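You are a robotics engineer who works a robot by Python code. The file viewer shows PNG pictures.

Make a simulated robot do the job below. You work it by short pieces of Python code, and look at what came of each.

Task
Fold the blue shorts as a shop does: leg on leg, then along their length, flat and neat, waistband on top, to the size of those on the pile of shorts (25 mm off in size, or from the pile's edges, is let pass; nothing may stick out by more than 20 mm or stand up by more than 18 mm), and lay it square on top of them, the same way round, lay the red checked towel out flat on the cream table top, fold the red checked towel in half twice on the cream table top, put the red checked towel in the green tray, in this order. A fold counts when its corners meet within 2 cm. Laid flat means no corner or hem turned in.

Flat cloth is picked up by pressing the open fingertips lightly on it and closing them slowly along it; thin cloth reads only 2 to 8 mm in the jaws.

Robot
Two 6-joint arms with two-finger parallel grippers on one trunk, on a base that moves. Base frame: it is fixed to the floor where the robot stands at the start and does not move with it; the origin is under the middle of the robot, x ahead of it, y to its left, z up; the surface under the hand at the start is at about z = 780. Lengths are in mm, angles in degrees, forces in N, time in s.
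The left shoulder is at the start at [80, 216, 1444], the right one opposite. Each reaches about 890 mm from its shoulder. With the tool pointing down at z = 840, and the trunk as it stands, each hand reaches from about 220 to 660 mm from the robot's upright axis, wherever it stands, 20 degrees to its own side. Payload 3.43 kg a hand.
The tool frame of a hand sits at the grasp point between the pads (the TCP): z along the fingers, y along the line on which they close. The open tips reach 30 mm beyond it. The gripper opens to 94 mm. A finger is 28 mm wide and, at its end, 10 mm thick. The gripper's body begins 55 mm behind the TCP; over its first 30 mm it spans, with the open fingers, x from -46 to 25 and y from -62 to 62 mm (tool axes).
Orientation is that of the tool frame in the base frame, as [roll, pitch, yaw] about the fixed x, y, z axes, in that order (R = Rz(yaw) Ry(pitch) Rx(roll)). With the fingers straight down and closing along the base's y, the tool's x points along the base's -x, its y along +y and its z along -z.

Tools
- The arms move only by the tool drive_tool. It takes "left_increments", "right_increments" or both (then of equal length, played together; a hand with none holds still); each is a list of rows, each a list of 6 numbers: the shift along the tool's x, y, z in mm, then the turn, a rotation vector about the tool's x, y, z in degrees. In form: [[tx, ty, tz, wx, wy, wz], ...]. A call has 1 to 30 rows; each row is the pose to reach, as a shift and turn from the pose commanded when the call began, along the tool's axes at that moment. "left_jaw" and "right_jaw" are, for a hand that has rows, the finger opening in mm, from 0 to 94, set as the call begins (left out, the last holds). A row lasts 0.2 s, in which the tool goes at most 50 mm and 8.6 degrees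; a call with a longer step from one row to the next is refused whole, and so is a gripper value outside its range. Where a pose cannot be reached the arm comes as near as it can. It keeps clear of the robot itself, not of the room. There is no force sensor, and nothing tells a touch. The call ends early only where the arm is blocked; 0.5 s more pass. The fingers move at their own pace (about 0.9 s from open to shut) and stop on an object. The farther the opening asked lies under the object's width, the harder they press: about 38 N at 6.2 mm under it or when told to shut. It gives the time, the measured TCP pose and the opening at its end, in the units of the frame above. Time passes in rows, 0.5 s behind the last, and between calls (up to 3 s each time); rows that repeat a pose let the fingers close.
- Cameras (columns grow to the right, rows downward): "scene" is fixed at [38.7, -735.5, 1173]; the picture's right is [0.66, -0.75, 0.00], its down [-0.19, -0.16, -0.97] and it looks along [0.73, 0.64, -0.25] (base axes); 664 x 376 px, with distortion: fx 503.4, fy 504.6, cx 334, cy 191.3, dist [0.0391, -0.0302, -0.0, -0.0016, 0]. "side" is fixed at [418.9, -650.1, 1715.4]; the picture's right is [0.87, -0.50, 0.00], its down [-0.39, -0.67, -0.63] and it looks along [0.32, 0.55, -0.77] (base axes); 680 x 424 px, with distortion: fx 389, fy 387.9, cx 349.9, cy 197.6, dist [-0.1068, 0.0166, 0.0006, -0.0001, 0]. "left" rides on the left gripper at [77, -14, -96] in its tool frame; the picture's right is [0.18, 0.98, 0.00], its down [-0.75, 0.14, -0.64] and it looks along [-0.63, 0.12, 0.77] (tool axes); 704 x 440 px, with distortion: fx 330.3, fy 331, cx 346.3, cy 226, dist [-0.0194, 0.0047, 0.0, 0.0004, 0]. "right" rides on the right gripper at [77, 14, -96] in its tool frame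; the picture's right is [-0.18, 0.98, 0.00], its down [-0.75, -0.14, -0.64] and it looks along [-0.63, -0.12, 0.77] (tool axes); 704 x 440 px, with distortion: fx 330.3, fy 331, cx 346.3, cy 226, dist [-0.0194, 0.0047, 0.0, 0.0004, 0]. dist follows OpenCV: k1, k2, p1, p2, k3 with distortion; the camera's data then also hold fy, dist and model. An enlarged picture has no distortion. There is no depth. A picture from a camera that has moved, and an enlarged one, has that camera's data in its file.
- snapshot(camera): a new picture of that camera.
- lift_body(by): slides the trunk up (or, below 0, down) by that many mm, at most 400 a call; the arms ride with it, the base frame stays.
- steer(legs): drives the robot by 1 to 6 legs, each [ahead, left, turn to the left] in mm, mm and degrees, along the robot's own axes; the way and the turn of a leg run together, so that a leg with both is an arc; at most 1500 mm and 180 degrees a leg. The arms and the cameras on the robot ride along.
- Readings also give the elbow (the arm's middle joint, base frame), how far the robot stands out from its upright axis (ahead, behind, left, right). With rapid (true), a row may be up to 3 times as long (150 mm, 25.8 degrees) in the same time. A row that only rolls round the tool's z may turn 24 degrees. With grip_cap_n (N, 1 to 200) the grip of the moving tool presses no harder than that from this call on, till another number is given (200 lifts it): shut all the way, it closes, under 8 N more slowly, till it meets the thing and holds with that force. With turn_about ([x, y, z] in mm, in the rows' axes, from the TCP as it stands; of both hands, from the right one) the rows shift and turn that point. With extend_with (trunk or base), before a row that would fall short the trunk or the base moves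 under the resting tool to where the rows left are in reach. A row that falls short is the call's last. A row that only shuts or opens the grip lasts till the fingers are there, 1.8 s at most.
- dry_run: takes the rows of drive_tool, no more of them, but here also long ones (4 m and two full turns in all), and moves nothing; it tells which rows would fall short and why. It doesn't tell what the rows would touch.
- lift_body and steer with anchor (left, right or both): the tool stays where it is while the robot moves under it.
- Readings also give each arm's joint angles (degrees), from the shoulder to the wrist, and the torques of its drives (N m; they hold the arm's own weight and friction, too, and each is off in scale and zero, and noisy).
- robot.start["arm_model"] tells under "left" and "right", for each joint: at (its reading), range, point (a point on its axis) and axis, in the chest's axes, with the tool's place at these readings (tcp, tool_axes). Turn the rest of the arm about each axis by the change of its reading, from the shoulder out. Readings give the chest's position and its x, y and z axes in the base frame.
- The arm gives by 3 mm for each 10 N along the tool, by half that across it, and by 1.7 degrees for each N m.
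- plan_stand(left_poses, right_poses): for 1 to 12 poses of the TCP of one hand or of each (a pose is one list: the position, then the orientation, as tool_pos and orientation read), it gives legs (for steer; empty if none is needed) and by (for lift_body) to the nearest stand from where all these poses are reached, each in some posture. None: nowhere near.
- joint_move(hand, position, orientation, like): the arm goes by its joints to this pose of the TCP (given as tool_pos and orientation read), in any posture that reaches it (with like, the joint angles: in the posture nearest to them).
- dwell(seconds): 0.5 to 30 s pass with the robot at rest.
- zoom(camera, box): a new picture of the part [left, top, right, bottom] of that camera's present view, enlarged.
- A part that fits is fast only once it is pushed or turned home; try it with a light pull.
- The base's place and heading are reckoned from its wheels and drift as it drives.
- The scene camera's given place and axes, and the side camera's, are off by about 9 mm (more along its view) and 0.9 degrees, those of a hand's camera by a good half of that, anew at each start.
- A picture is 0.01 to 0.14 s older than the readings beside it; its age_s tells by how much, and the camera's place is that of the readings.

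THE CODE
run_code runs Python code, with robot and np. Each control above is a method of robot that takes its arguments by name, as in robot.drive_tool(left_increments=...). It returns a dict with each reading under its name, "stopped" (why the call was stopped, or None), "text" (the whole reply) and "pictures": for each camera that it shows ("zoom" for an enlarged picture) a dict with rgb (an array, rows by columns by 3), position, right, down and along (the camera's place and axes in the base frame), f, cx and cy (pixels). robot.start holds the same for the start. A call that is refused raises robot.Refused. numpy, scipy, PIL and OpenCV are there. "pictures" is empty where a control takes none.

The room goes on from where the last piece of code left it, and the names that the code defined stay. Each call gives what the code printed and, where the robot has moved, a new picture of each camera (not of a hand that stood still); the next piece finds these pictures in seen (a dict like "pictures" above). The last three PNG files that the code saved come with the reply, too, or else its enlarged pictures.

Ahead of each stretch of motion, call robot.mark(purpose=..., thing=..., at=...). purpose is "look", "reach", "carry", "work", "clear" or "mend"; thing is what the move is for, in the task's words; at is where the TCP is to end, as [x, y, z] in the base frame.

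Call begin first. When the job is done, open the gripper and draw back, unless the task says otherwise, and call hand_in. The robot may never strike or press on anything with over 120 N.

Request:
begin()

```text
The code runs in /workdir/runs/start0.
time: 0.0
left_tool_pos: [593.7, 163.3, 1022.2]
left_orientation: [179.8, 0.0, -179.9]
left_width: 94.1
left_joint angles: [-5.9, 28.9, 0.0, 83.0, 0.0, -111.9, 6.0]
left_joint torques: [0.52, 23.14, 0.8, 9.49, -0.07, 0.41, 0.07]
left_elbow: [289.0, 192.9, 1144.3]
right_tool_pos: [549.3, -362.7, 1022.1]
right_orientation: [179.9, 0.0, -180.0]
right_width: 94.0
right_joint angles: [17.5, 25.1, 0.0, 89.2, 0.0, -114.3, -17.5]
right_joint torques: [0.05, 16.76, 0.54, 7.14, -0.07, -0.01, 0.24]
right_elbow: [259.5, -273.4, 1132.4]
trunk travel left (down, up): [-775.0, 65.0]
robot x, y, heading: [0.9, 2.2, 0.0]
stands out: [640.0, 332.0, 304.0, 426.0]
chest position: [1.2, 0.5, 1444.8]
chest axes: [[1.0, 0.0, -0.0003], [0.0, 1.0, 0.0], [0.0003, 0.0, 1.0]]
at 0 s; pictures: scene, right, left, side
```

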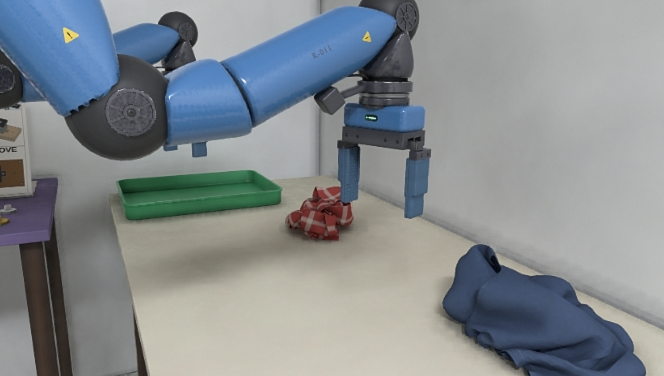

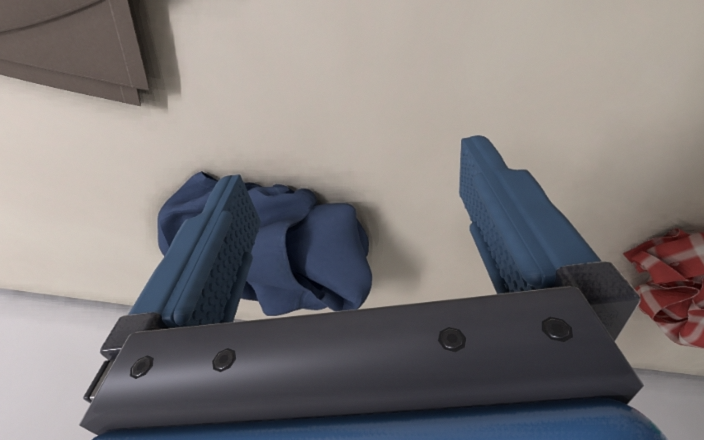

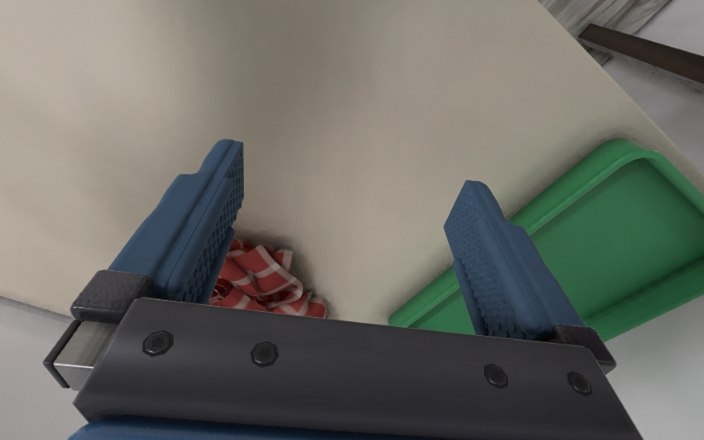

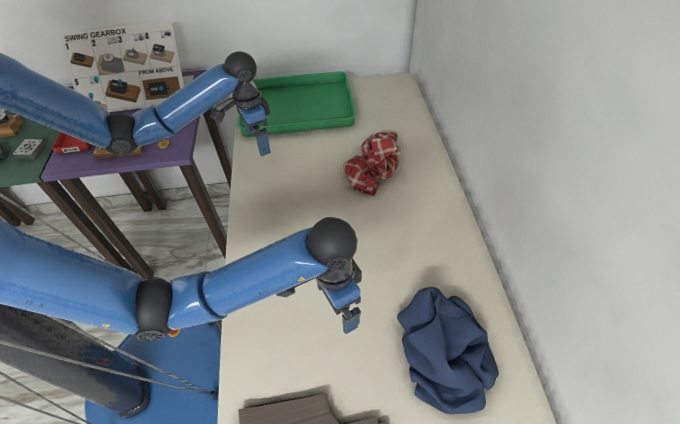

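```python
import cv2, json
from PIL import Image
s=robot.start
print(s.keys())
for k,v in s.items():
    if k not in('pictures','text'): print(k,v)
for c,p in s['pictures'].items():
    print(c,{k:(v if k!='rgb' else v.shape) for k,v in p.items()})
print([m for m in dir(robot) if not m.startswith('_')])
```

```text
dict_keys(['stopped', 'text', 'time', 'left_tool_pos', 'left_orientation', 'left_width', 'left_joint angles', 'left_joint torques', 'left_elbow', 'right_tool_pos', 'right_orientation', 'right_width', 'right_joint angles', 'right_joint torques', 'right_elbow', 'trunk travel left (down, up)', 'robot x, y, heading', 'stands out', 'chest position', 'chest axes', 'pictures', 'arm_model'])
stopped None
time 0.0
left_tool_pos [593.7, 163.3, 1022.2]
left_orientation [179.8, 0.0, -179.9]
left_width 94.1
left_joint angles [-5.9, 28.9, 0.0, 83.0, 0.0, -111.9, 6.0]
left_joint torques [0.52, 23.14, 0.8, 9.49, -0.07, 0.41, 0.07]
left_elbow [289.0, 192.9, 1144.3]
right_tool_pos [549.3, -362.7, 1022.1]
right_orientation [179.9, 0.0, -180.0]
right_width 94.0
right_joint angles [17.5, 25.1, 0.0, 89.2, 0.0, -114.3, -17.5]
right_joint torques [0.05, 16.76, 0.54, 7.14, -0.07, -0.01, 0.24]
right_elbow [259.5, -273.4, 1132.4]
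trunk travel left (down, up) [-775.0, 65.0]
robot x, y, heading [0.9, 2.2, 0.0]
stands out [640.0, 332.0, 304.0, 426.0]
chest position [1.2, 0.5, 1444.8]
chest axes [[1.0, 0.0, -0.0003], [0.0, 1.0, 0.0], [0.0003, 0.0, 1.0]]
arm_model {'left': {'at': [-5.86, 28.92, 0.0, 82.96, 0.02, -111.87, 5.96], 'range': [[-107.0, 107.0], [-66.0, 124.0], [0.0, 0.0], [2.0, 147.0], [-164.0, 164.0], [-115.0, 115.0], [-172.0, 172.0]], 'point': [[79.6, 215.7, 102.1], [79.6, 215.7, 0.2], [131.9, 210.3, -94.9], [286.3, 194.5, -299.1], [393.8, 183.4, -295.5], [593.1, 163.0, -215.0], [593.2, 162.9, -285.0]], 'axis': [[-0.0003, 0.0, 1.0], [-0.1021, -0.9948, 0.0], [0.0, 0.0, 0.0], [-0.1021, -0.9948, 0.0], [-0.923, 0.0948, -0.373], [-0.1023, -0.9948, 0.0003], [-0.0004, 0.0004, 1.0]], 'slides': [False, False, False, False, False, False, False], 'tcp': [593.2, 162.9, -420.0], 'tool_axes': [[-1.0, -0.0016, -0.0004], [-0.0016, 1.0, -0.0004], [0.0004, -0.0004, -1.0]]}, 'right': {'at': [17.5, 25.13, 0.0, 89.19, 0.0, -114.32, -17.5], 'range': [[-107.0, 107.0], [-66.0, 124.0], [0.0, 0.0], [2.0, 147.0], [-164.0, 164.0], [-115.0, 115.0], [-172.0, 172.0]], 'point': [[79.6, -215.6, 102.1], [79.6, -215.6, 0.2], [123.7, -229.5, -98.2], [258.4, -271.9, -312.1], [361.3, -304.4, -304.0], [548.9, -363.5, -215.0], [549.0, -363.5, -285.0]], 'axis': [[0.0003, 0.0, -1.0], [-0.3007, -0.9537, 0.0], [0.0, 0.0, 0.0], [-0.3007, -0.9537, 0.0], [0.869, -0.274, 0.4121], [-0.3007, -0.9537, 0.0], [0.0003, -0.0001, -1.0]], 'slides': [False, False, False, False, False, False, False], 'tcp': [549.0, -363.5, -420.0], 'tool_axes': [[-1.0, 0.0001, -0.0003], [0.0001, 1.0, -0.0001], [0.0003, -0.0001, -1.0]]}}
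scene {'position': array([  38.7, -735.5, 1173. ]), 'right': array([ 0.6605, -0.7508,  0.    ]), 'down': array([-0.1858, -0.1634, -0.9689]), 'along': array([ 0.7275,  0.64  , -0.2474]), 'f': 503.4, 'cx': 334.0, 'cy': 191.3, 'fy': 504.6, 'dist': array([ 0.0391, -0.0302, -0.    , -0.0016,  0.    ]), 'model': 'radial', 'age_s': 0.037, 'rgb': (376, 664, 3)}
right {'position': array([ 472.5, -348.9, 1120.6]), 'right': array([1.851e-01, 9.827e-01, 4.000e-04]), 'down': array([ 0.7539, -0.1422,  0.6415]), 'along': array([ 0.6304, -0.1184, -0.7672]), 'f': 330.3, 'cx': 346.3, 'cy': 226.0, 'fy': 331.0, 'dist': array([-0.0194,  0.0047,  0.    ,  0.0004,  0.    ]), 'model': 'radial', 'age_s': 0.034, 'rgb': (440, 704, 3)}
left {'position': array([ 516.3,  147.5, 1119.9]), 'right': array([-1.849e-01,  9.828e-01, -3.000e-04]), 'down': array([0.754 , 0.142 , 0.6415]), 'along': array([ 0.6304,  0.1183, -0.7672]), 'f': 330.3, 'cx': 346.3, 'cy': 226.0, 'fy': 331.0, 'dist': array([-0.0194,  0.0047,  0.    ,  0.0004,  0.    ]), 'model': 'radial', 'age_s': 0.046, 'rgb': (440, 704, 3)}
side {'position': array([ 418.9, -650.1, 1715.4]), 'right': array([ 0.8653, -0.5012,  0.    ]), 'down': array([-0.3878, -0.6695, -0.6335]), 'along': array([ 0.3175,  0.5482, -0.7737]), 'f': 389.0, 'cx': 349.9, 'cy': 197.6, 'fy': 387.9, 'dist': array([-1.068e-01,  1.660e-02,  6.000e-04, -1.000e-04,  0.000e+00]), 'model': 'radial', 'age_s': 0.048, 'rgb': (424, 680, 3)}
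['Refused', 'start']
at 0 s; pictures: none, as the robot has not moved
```

```python
from scipy.spatial.transform import Rotation as Rot
import os
def KD(p):
    K=np.array([[p['f'],0,p['cx']],[0,p.get('fy',p['f']),p['cy']],[0,0,1.]])
    D=np.array(p.get('dist',np.zeros(5)),float) if p.get('dist') is not None else np.zeros(5)
    return K,D
def CR(p): return np.array([p['right'],p['down'],p['along']],float)
def proj(p,P):
    P=np.asarray(P,float); sh=P.shape[:-1]; P=P.reshape(-1,3)
    K,D=KD(p); c=(P-p['position'])@CR(p).T
    z=np.maximum(c[:,2],1e-6)
    x=c[:,0]/z;y=c[:,1]/z;r2=x*x+y*y
    k=1+D[0]*r2+D[1]*r2**2+D[4]*r2**3
    xd=x*k+2*D[2]*x*y+D[3]*(r2+2*x*x); yd=y*k+D[2]*(r2+2*y*y)+2*D[3]*x*y
    uv=np.stack([K[0,0]*xd+K[0,2],K[1,1]*yd+K[1,2]],1)
    uv[(c[:,2]<=1)|(r2>2.5)]=-1e4
    return uv.reshape(sh+(2,))
def ray(p,uv):
    K,D=KD(p); uv=np.asarray(uv,float).reshape(-1,1,2)
    n=cv2.undistortPointsIter(uv,K,D,None,None,(3,50,1e-9)).reshape(-1,2)
    d=np.c_[n,np.ones(len(n))]@CR(p)
    return d/np.linalg.norm(d,axis=1,keepdims=True)
def back(p,uv,z=780.):
    d=ray(p,uv); t=(z-p['position'][2])/d[:,2]
    r=p['position']+d*t[:,None]
    return r[0] if len(r)==1 else r
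def tri(obs):
    A=np.zeros((3,3));b=np.zeros(3);L=[]
    for p,uv in obs:
        d=ray(p,uv)[0];M=np.eye(3)-np.outer(d,d);A+=M;b+=M@p['position'];L.append((M,p['position']))
    X=np.linalg.solve(A,b)
    return X,[round(float(np.linalg.norm(M@(X-o))),1) for M,o in L]
def ortho(p,xr,yr,z=780.,s=1.0,grid=100,name=None):
    # picture up = +x, picture left = +y
    xs=np.arange(xr[1],xr[0],-1/s); ys=np.arange(yr[1],yr[0],-1/s)
    X,Y=np.meshgrid(xs,ys,indexing='ij')
    uv=proj(p,np.stack([X,Y,np.full_like(X,z)],-1)).astype(np.float32)
    im=cv2.remap(np.ascontiguousarray(p['rgb']),uv[...,0],uv[...,1],cv2.INTER_CUBIC)
    if grid:
        o=im.copy()
        for x in range(int(np.ceil(xr[0]/grid))*grid,int(xr[1])+1,grid):
            r=int(round((xr[1]-x)*s)); cv2.line(o,(0,r),(im.shape[1],r),(255,255,0),1)
        for y in range(int(np.ceil(yr[0]/grid))*grid,int(yr[1])+1,grid):
            c=int(round((yr[1]-y)*s)); cv2.line(o,(c,0),(c,im.shape[0]),(255,255,0),1)
        im=cv2.addWeighted(o,0.35,im,0.65,0)
        for x in range(int(np.ceil(xr[0]/grid))*grid,int(xr[1])+1,grid):
            r=int(round((xr[1]-x)*s)); cv2.putText(im,str(x),(2,r-2),0,0.4,(255,0,255),1,cv2.LINE_AA)
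        for y in range(int(np.ceil(yr[0]/grid))*grid,int(yr[1])+1,grid):
            c=int(round((yr[1]-y)*s)); cv2.putText(im,str(y),(c+2,12),0,0.4,(255,0,255),1,cv2.LINE_AA)
    if name: Image.fromarray(im).save(name)
    return im
def save(im,name,k=1):
    if k!=1: im=cv2.resize(im,None,fx=k,fy=k,interpolation=cv2.INTER_CUBIC)
    Image.fromarray(im).save(name)
P0=s['pictures']
ortho(P0['side'],(-100,1300),(-1100,800),s=0.6,name='o_side.png')
ortho(P0['right'],(-100,1300),(-1100,800),s=0.6,name='o_right.png')
ortho(P0['left'],(-100,1300),(-1100,800),s=0.6,name='o_left.png')
```

```text
at 0 s; pictures: o_side.png, o_right.png, o_left.png
```

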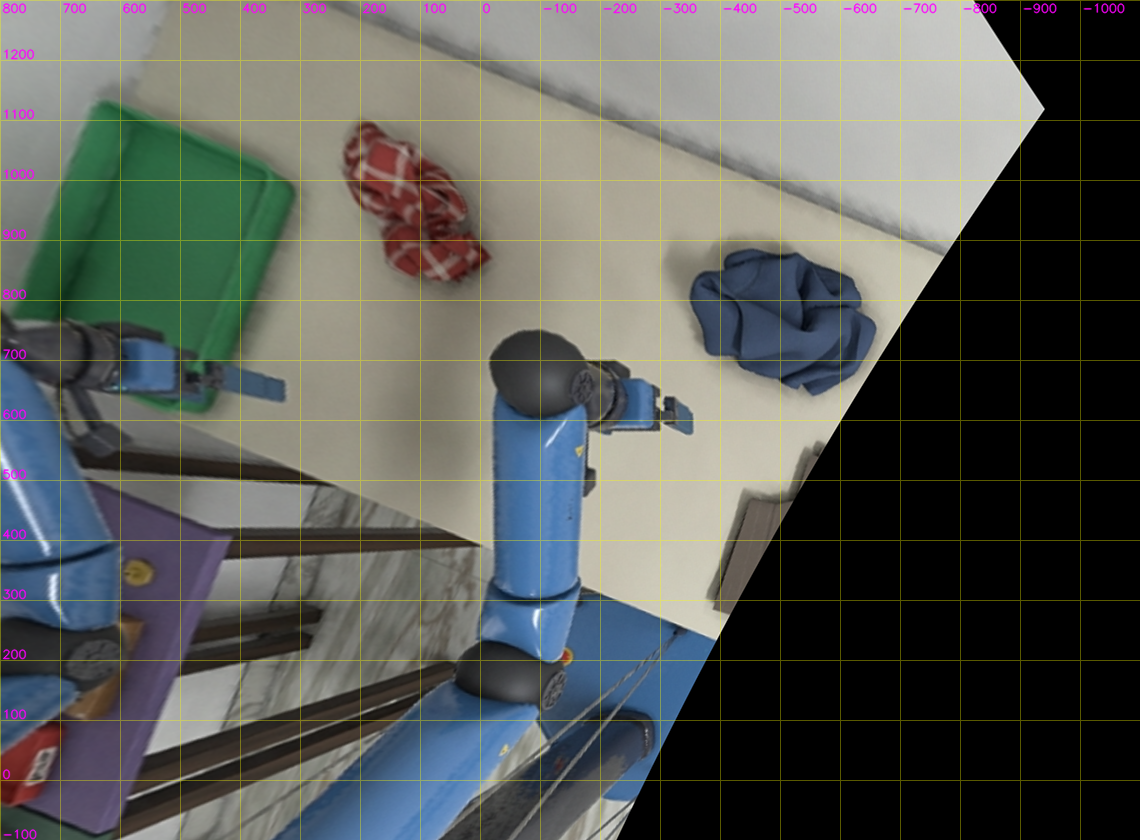

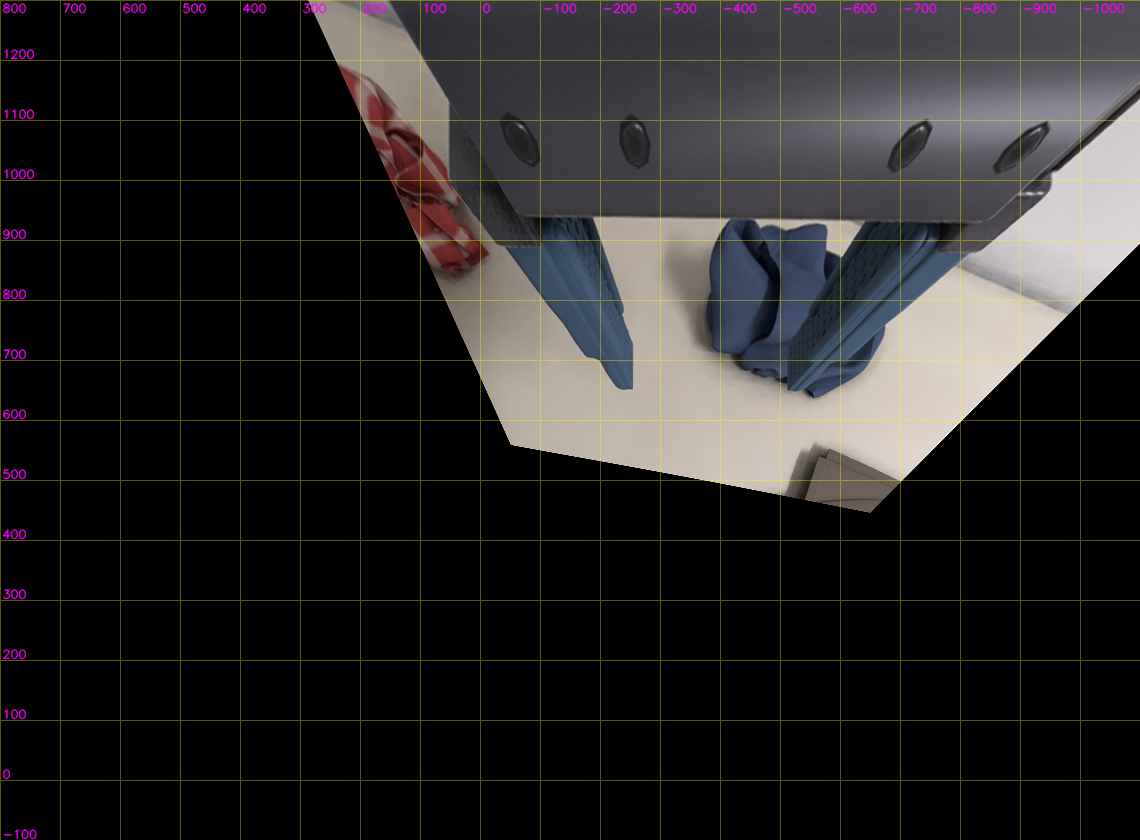

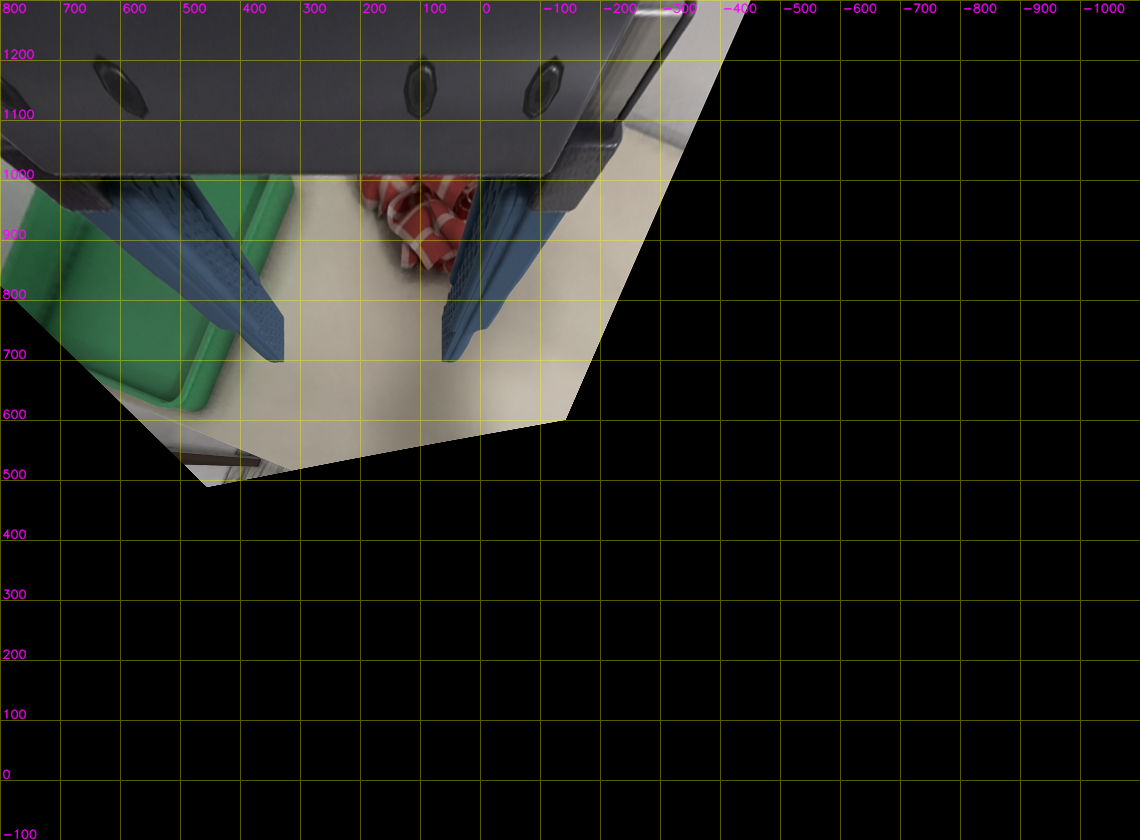

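```python
z1=robot.zoom(camera='side',box=[380,270,520,424])['pictures']['zoom']
z2=robot.zoom(camera='scene',box=[430,230,664,376])['pictures']['zoom']
z3=robot.zoom(camera='right',box=[0,0,200,125])['pictures']['zoom']
print({k:(v if k!='rgb' else v.shape) for k,v in z1.items()})
```

```text
{'position': array([ 418.9, -650.1, 1715.4]), 'right': array([ 0.8653, -0.5012,  0.    ]), 'down': array([-0.3878, -0.6695, -0.6335]), 'along': array([ 0.3175,  0.5482, -0.7737]), 'f': 981.9, 'cx': 74.1, 'cy': -184.1, 'age_s': 0.048, 'rgb': (423, 680, 3)}
at 0 s; pictures: 002_zoom.png, 003_zoom.png, 004_zoom.png
```

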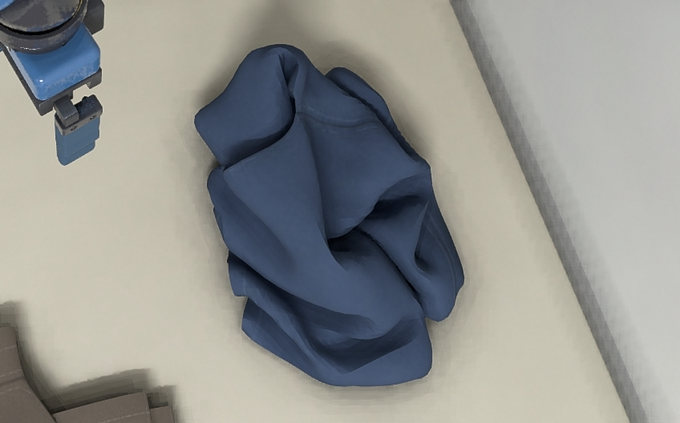

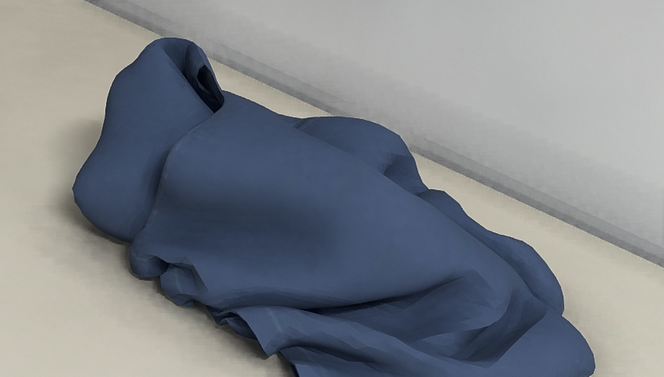

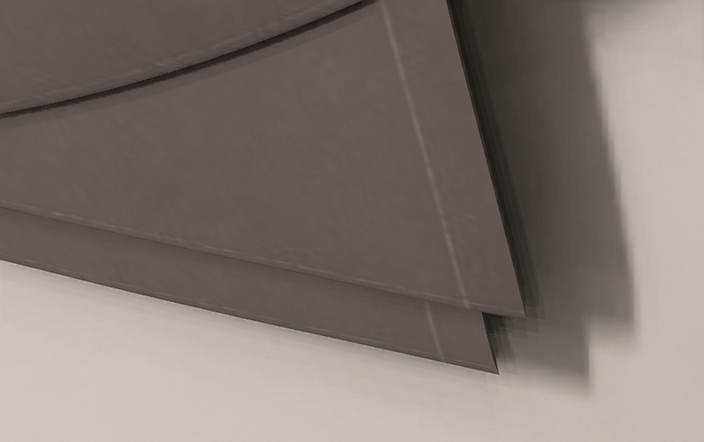

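```python
z4=robot.zoom(camera='side',box=[220,340,420,424])['pictures']['zoom']
z5=robot.zoom(camera='side',box=[320,110,430,210])['pictures']['zoom']
z6=robot.zoom(camera='side',box=[0,200,300,424])['pictures']['zoom']
```

```text
at 0 s; pictures: 005_zoom.png, 006_zoom.png, 007_zoom.png
```

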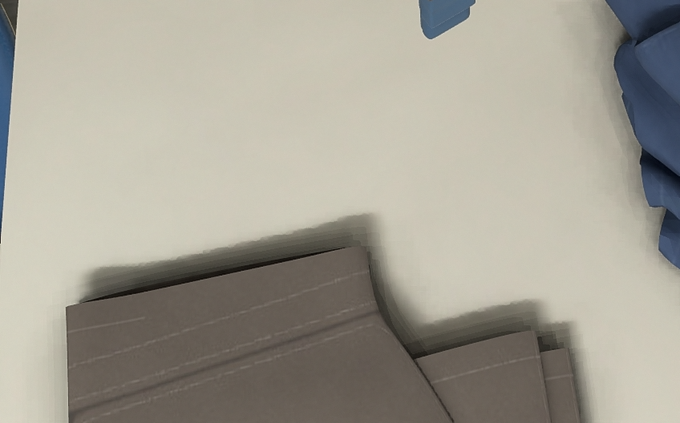

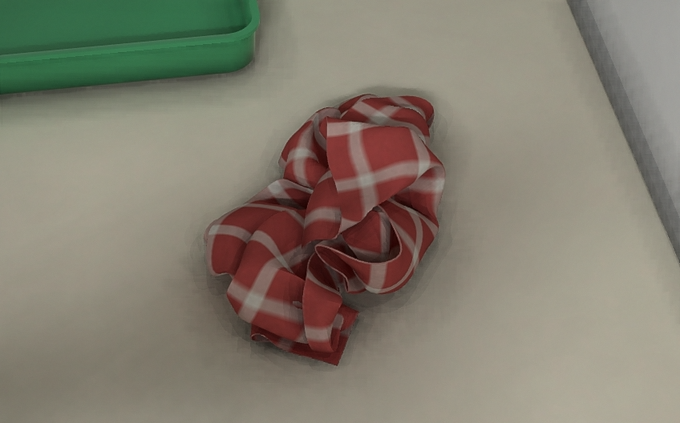

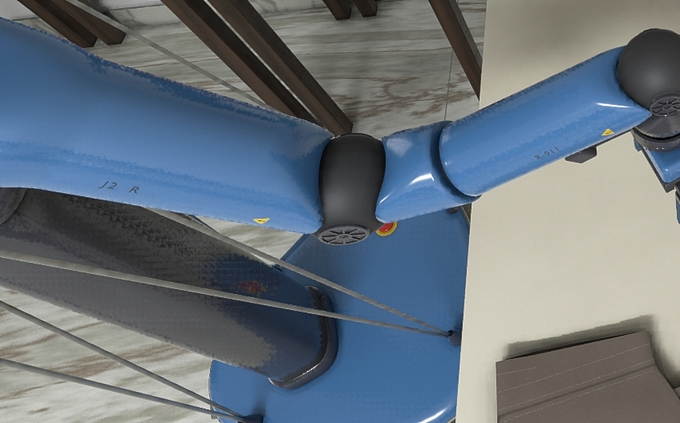

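```python
def enh(im,lo=1,hi=99.5,g=0.9,mask=None):
    g_=cv2.cvtColor(im,cv2.COLOR_RGB2GRAY).astype(float)
    if mask is None: mask=bluemask(im)
    if mask.sum()<50: mask=np.ones(g_.shape,bool)
    a,b=np.percentile(g_[mask],[lo,hi])
    o=np.clip((g_-a*0.8)/(b*1.1-a*0.8),0,1)**g*255
    o=np.repeat(o[...,None],3,2).astype(np.uint8)
    o[~mask]=im[~mask]
    return o
def bluemask(im):
    im=im.astype(int); return (im[...,2]-im[...,0]>8)
def zoom(c,box): return robot.zoom(camera=c,box=[int(b) for b in box])['pictures']['zoom']
def zoomat(c,u,v,k=6):
    W,H={'side':(680,424),'scene':(664,376),'left':(704,440),'right':(704,440)}[c]
    w,h=W/k,H/k
    l=min(max(u-w/2,0),W-w);t=min(max(v-h/2,0),H-h)
    return zoom(c,[l,t,l+w,t+h])
a=zoomat('side',447,320);b=zoomat('side',447,385)
save(np.vstack([enh(a['rgb']),enh(b['rgb'])]),'a.png',1.5)
a2=zoomat('scene',500,290,5);b2=zoomat('scene',590,330,4)
save(np.vstack([enh(a2['rgb']),enh(b2['rgb'])]),'b.png',1.5)
c2=zoomat('right',265,245,3)
save(enh(c2['rgb']),'c.png',1.5)
```

```text
at 0 s; pictures: a.png, b.png, c.png
```

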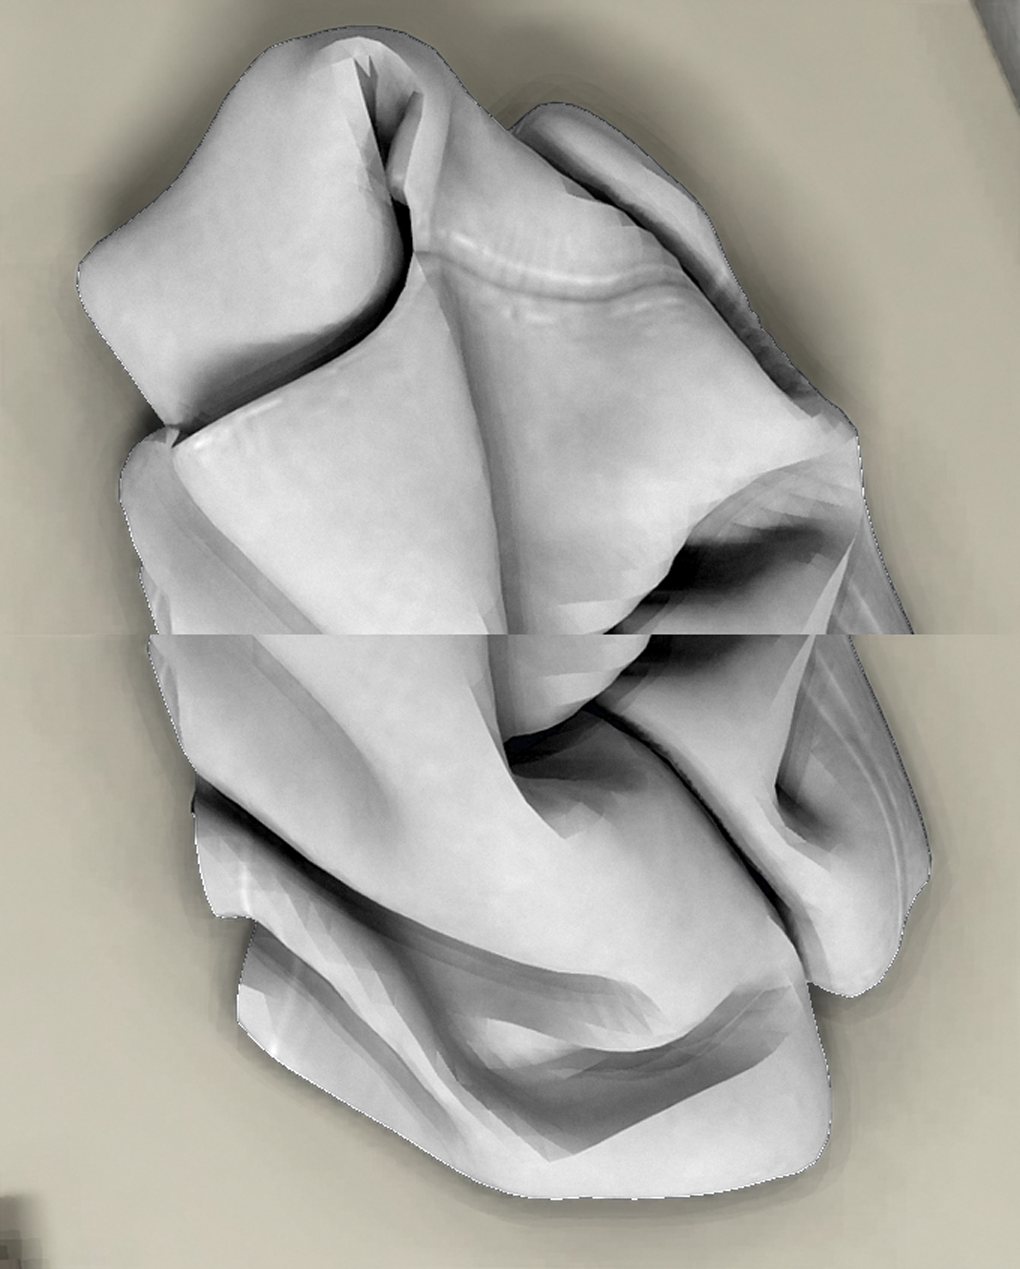

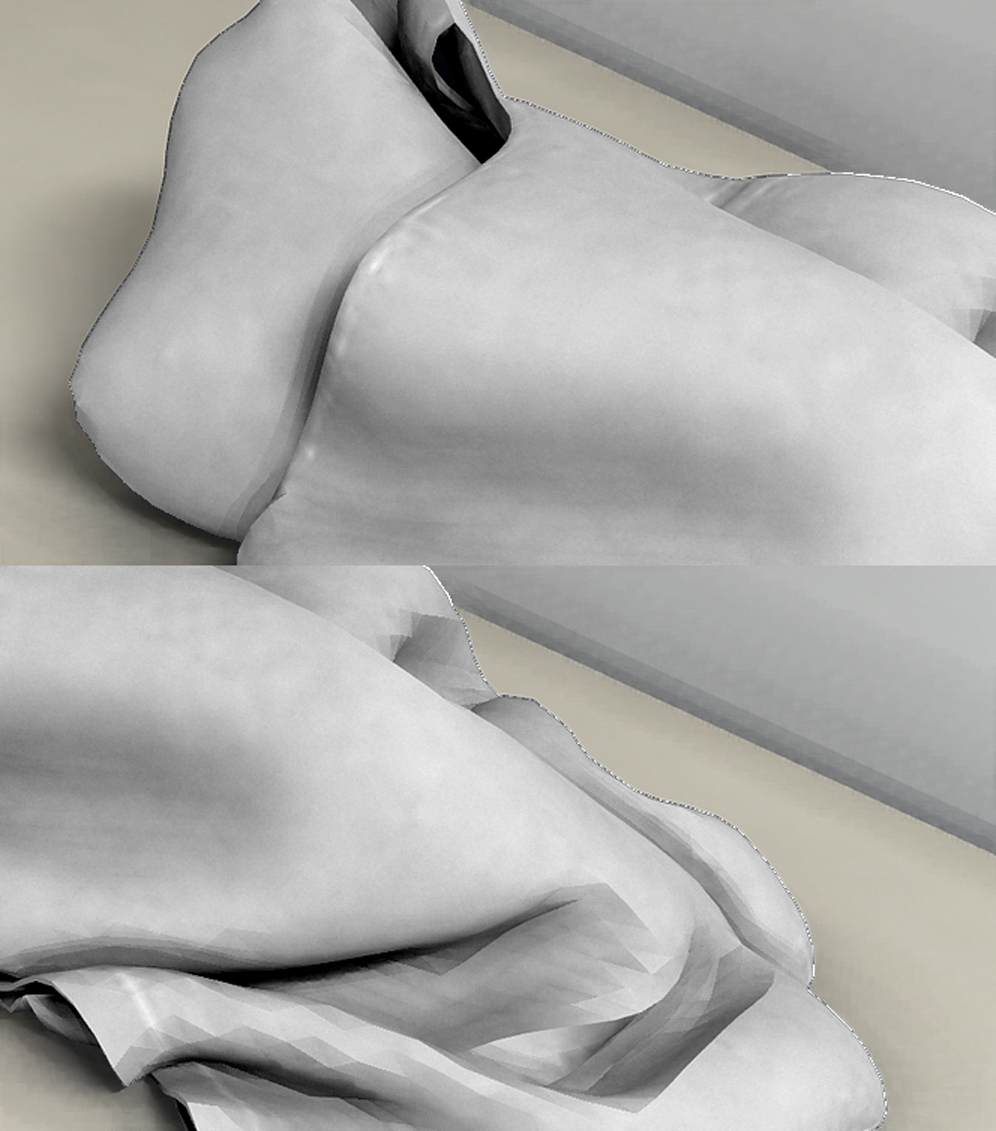

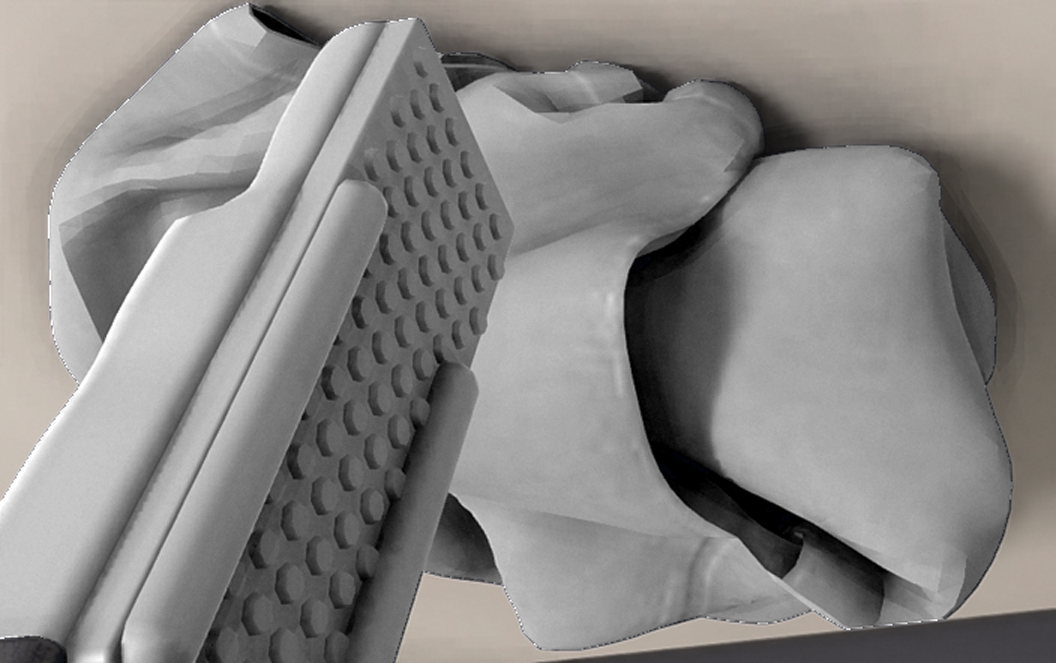

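```python
# table edge from side camera
S=P0['side']
im=S['rgb'].astype(int)
pts=[]
for r in list(range(135,255,8))+list(range(345,424,6)):
    row=im[r,205:260]
    d=np.abs(np.diff(row,axis=0)).sum(1)
    j=np.max(np.where(d>25)[0]) if (d>25).any() else None
    if j is not None and 205+j<237: 
        j0=max(j-2,0); w=d[j0:j+2]; pts.append((205+np.sum(w*np.arange(j0,j0+len(w)))/w.sum()+0.5,r))
E=back(S,pts); c=np.polyfit(E[:,1],E[:,0],1); print(c,np.degrees(np.arctan(c[0])),np.round(E[:,0]-np.polyval(c,E[:,1])))
# height of the table: hem corner of blue shorts, towel corner
print(tri([(b,(238/1.5,(1022-635)/1.5)),(c2,(250/1.5,3/1.5))]))
print(tri([(z5,(338,365)),(P0['right'],(624,252))]))
print('pile corner',tri([(z4,(536,330)),(z3,(526,317))]),tri([(z4,(570,347)),(z3,(498,374))]))
print('waist',back(b,(900/1.5,(800-635)/1.5),800),back(b,(910/1.5,(920-635)/1.5),795))
print('crotch',tri([(a,(415/1.5,252/1.5)),(c2,(738/1.5,540/1.5))]))
AM=s['arm_model']
def fk(h,q):
    m=AM[h];R=np.array(m['tool_axes']).T;p=np.array(m['tcp'],float);pts=[]
    P=[np.array(x,float) for x in m['point']]
    for i in range(6,-1,-1):
        ax=np.array(m['axis'][i],float)
        if np.linalg.norm(ax)<.5: continue
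        Q=Rot.from_rotvec(ax/np.linalg.norm(ax)*np.radians(q[i]-m['at'][i])).as_matrix()
        o=np.array(m['point'][i],float)
        p=Q@(p-o)+o;R=Q@R
        for j in range(i+1,7):P[j]=Q@(P[j]-o)+o
    return p,R,P
for h in('left','right'):
    m=AM[h];P=np.array(m['point']);print(np.linalg.norm(P[3]-P[1]),np.linalg.norm(P[5]-P[3]))
    for q4 in (2,30,60,90,120,147):
        q=list(m['at']);q[3]=q4;print(q4,np.round(np.linalg.norm(fk(h,q)[2][5]-P[1])),end=';')
    print()
```

```text
[  0.40471302 392.50528248] 22.033820303663344 [-0. -0.  0. -1.  1.  1. -0.  1.  0. -0.  0. -0. -0.  0.  1. -0. -0. -0.
  0. -0. -0.]
(array([ 640.49909553, -555.48778877,  776.96971319]), [1.4, 1.4])
(array([870.55843477, -20.83703297, 784.19393894]), [2.8, 2.8])
pile corner (array([ 540.05049158, -554.99113635,  794.05742471]), [2.6, 2.6]) (array([ 553.79521653, -573.55788185,  791.70128504]), [2.7, 2.7])
waist [ 831.84475086 -605.04913248  800.        ] [ 814.07763421 -629.51872336  795.        ]
crotch (array([ 765.18089556, -446.63938776,  873.54468008]), [0.6, 0.6])
364.3553485266821 319.6737399286967
2 681.0;30 676.0;60 626.0;90 534.0;120 406.0;147 268.0;
364.2395091145385 319.701767276942
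2 681.0;30 676.0;60 626.0;90 534.0;120 406.0;147 268.0;
at 0 s; pictures: none, as the robot has not moved
```

```python
TH=-22.0
RT=Rot.from_euler('z',TH,degrees=True).as_matrix()  # table -> base
def T2B(p): return np.asarray(p,float)@RT.T
def B2T(p): return np.asarray(p,float)@RT
def tcam(p):
    q=dict(p)
    for k in('position','right','down','along'): q[k]=B2T(p[k])
    return q
St=tcam(S)
for z in (0,150,250,350):
    print(z,np.round(back(tcam(z6),[(452,337),(255,420),(335,335),(275,385),(315,290),(210,390),(468,260),(385,230),(290,255)],z))[:,:2].tolist())
ortho(St,(-400,600),(-600,600),z=250,s=0.8,name='a.png')
ortho(St,(300,1200),(-600,1100),z=780,s=0.7,name='b.png')
```

```text
0 [[119.0, -23.0], [-302.0, -132.0], [-159.0, 21.0], [-275.0, -67.0], [-230.0, 134.0], [-420.0, -57.0], [144.0, 154.0], [-79.0, 264.0], [-313.0, 232.0]]
150 [[164.0, -60.0], [-220.0, -159.0], [-90.0, -20.0], [-196.0, -100.0], [-154.0, 83.0], [-328.0, -91.0], [187.0, 102.0], [-17.0, 202.0], [-230.0, 173.0]]
250 [[194.0, -84.0], [-166.0, -178.0], [-44.0, -47.0], [-143.0, -123.0], [-104.0, 50.0], [-267.0, -114.0], [215.0, 67.0], [24.0, 160.0], [-175.0, 133.0]]
350 [[224.0, -109.0], [-111.0, -196.0], [2.0, -74.0], [-90.0, -145.0], [-54.0, 16.0], [-205.0, -136.0], [244.0, 32.0], [66.0, 119.0], [-120.0, 94.0]]
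at 0 s; pictures: a.png, b.png
```

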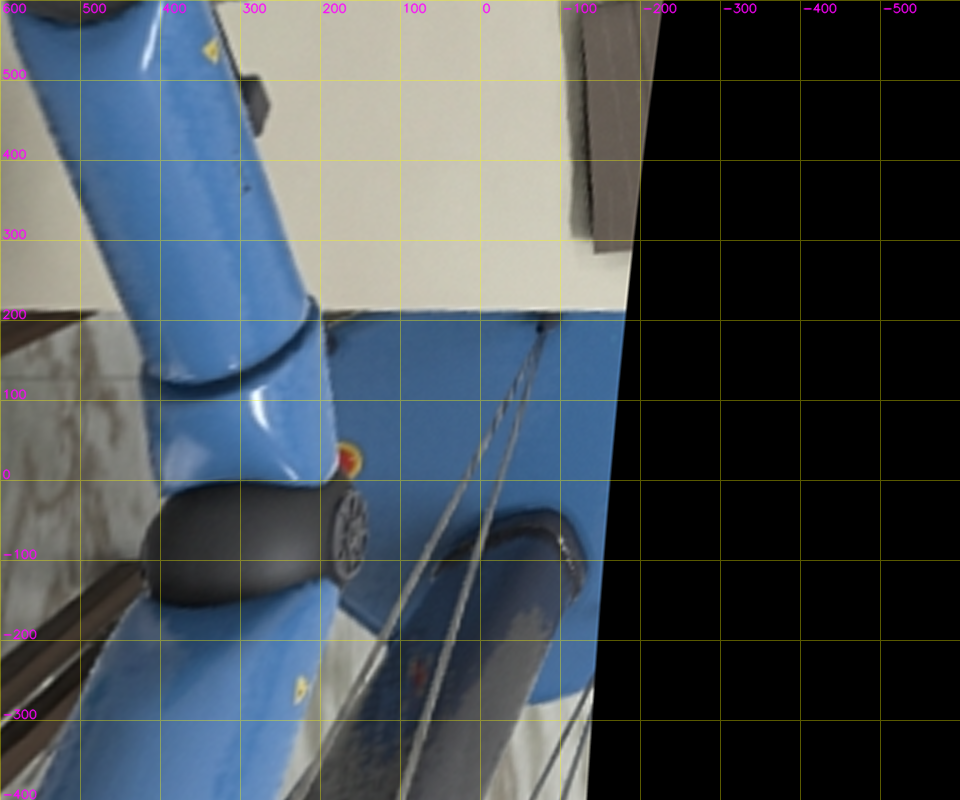

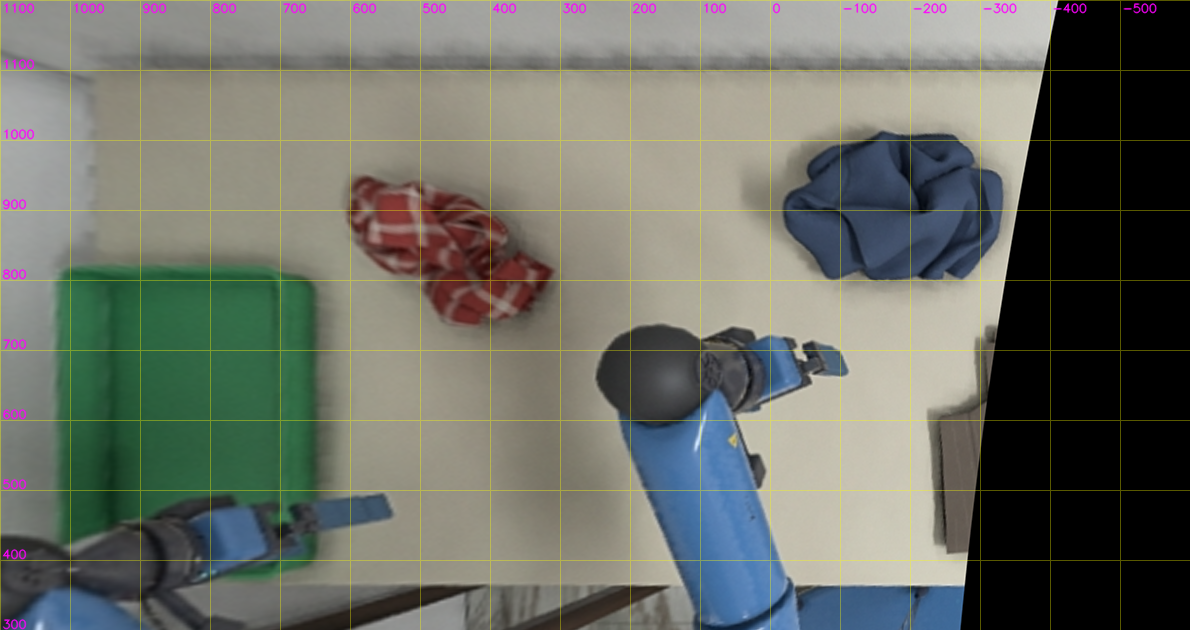

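```python
R0=np.diag([-1.,1,-1])
def ori(spin=0,tilt=0,az=0):
    # fingers down, turned by spin about the vertical, then tips tilted by tilt toward azimuth az (table frame)
    ax=np.array([np.sin(np.radians(az)),-np.cos(np.radians(az)),0])
    return Rot.from_rotvec(ax*np.radians(tilt)).as_matrix()@Rot.from_euler('z',spin,degrees=True).as_matrix()@R0
last=dict(s)
def meas(h,r=None):
    r=r or last
    return B2T(r[h+'_tool_pos']), RT.T@Rot.from_euler('xyz',r[h+'_orientation'],degrees=True).as_matrix()
cmd={h:meas(h) for h in('left','right')}
def upd(r):
    for k,v in r.items():
        if k not in('pictures',): last[k]=v
    return r
def sync(*hs):
    for h in hs or('left','right'): cmd[h]=meas(h)
def chestT():
    return B2T(last['chest position']), RT.T@np.array(last['chest axes']).T
def status():
    for h in('left','right'):
        p,R=meas(h);print(h,np.round(p,1),'err',np.round(p-cmd[h][0],1),'ang',round(np.degrees(Rot.from_matrix(R@cmd[h][1].T).magnitude()),1),'w',last[h+'_width'],'q',last[h+'_joint angles'])
    c,R=chestT();print('chest',np.round(c,1),'hdg',round(np.degrees(np.arctan2(R[1,0],R[0,0])),1),'t',last['time'],'stopped',last['stopped'])
def mark(purpose,thing,at): robot.mark(purpose=purpose,thing=thing,at=[float(round(x,1)) for x in T2B(at)])
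mark('look','pile of shorts',[549,-363,1022])
r=upd(robot.steer(legs=[[0,0,-22.0]]));sync();status()
print(r['pictures'].keys())
```

```text
left [ 592.9  163.2 1023. ] err [0. 0. 0.] ang 0.0 w 94.1 q [-5.9, 29.0, 0.0, 82.8, 0.0, -111.8, 6.0]
right [ 551.1 -363.3 1023. ] err [0. 0. 0.] ang 0.0 w 94.0 q [17.5, 25.1, 0.0, 89.2, 0.0, -114.3, -17.5]
chest [ 6.0000e-01 -1.0000e-01  1.4443e+03] hdg 0.1 t 2.1 stopped None
dict_keys([])
at 2 s; pictures: scene, right, left, side
```

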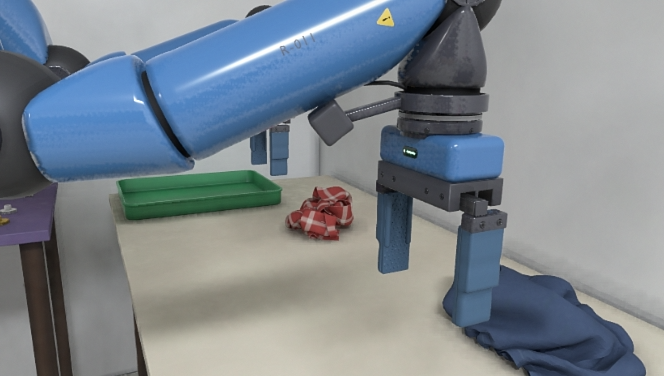

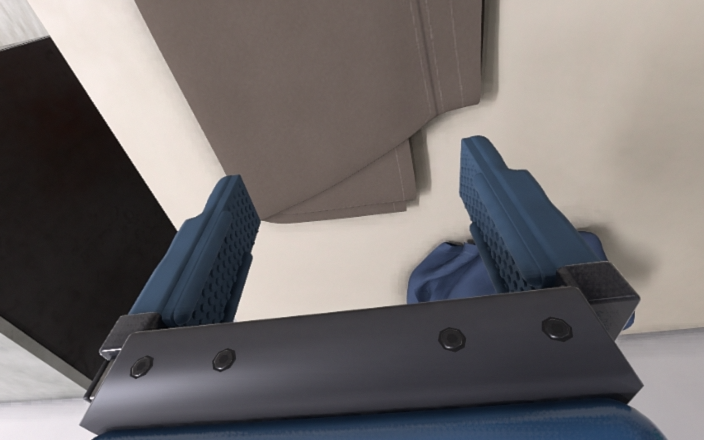

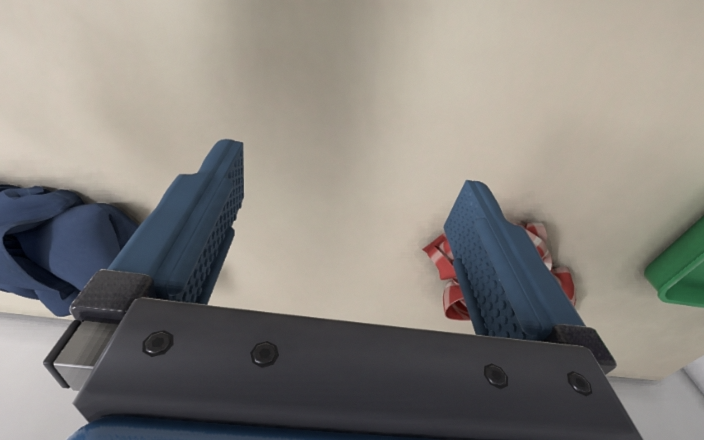

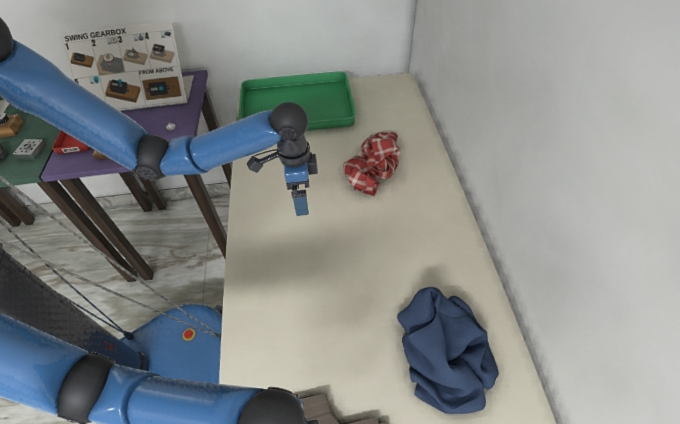

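```python
np.set_printoptions(suppress=True,precision=1,linewidth=160)
P1={k:tcam(v) for k,v in seen.items()}
zp=tcam(zoom('right',[130,0,530,250]))
A=ortho(zp,(350,800),(-650,-180),z=803,s=2,grid=50)
B=ortho(tcam(z4),(350,800),(-650,-180),z=803,s=2,grid=50)
save(A,'a.png');save(B,'b.png')
zq=tcam(zoom('right',[370,0,530,230]))
save(zq['rgb'],'c.png',1.5)
```

```text
at 2 s; pictures: a.png, b.png, c.png
```

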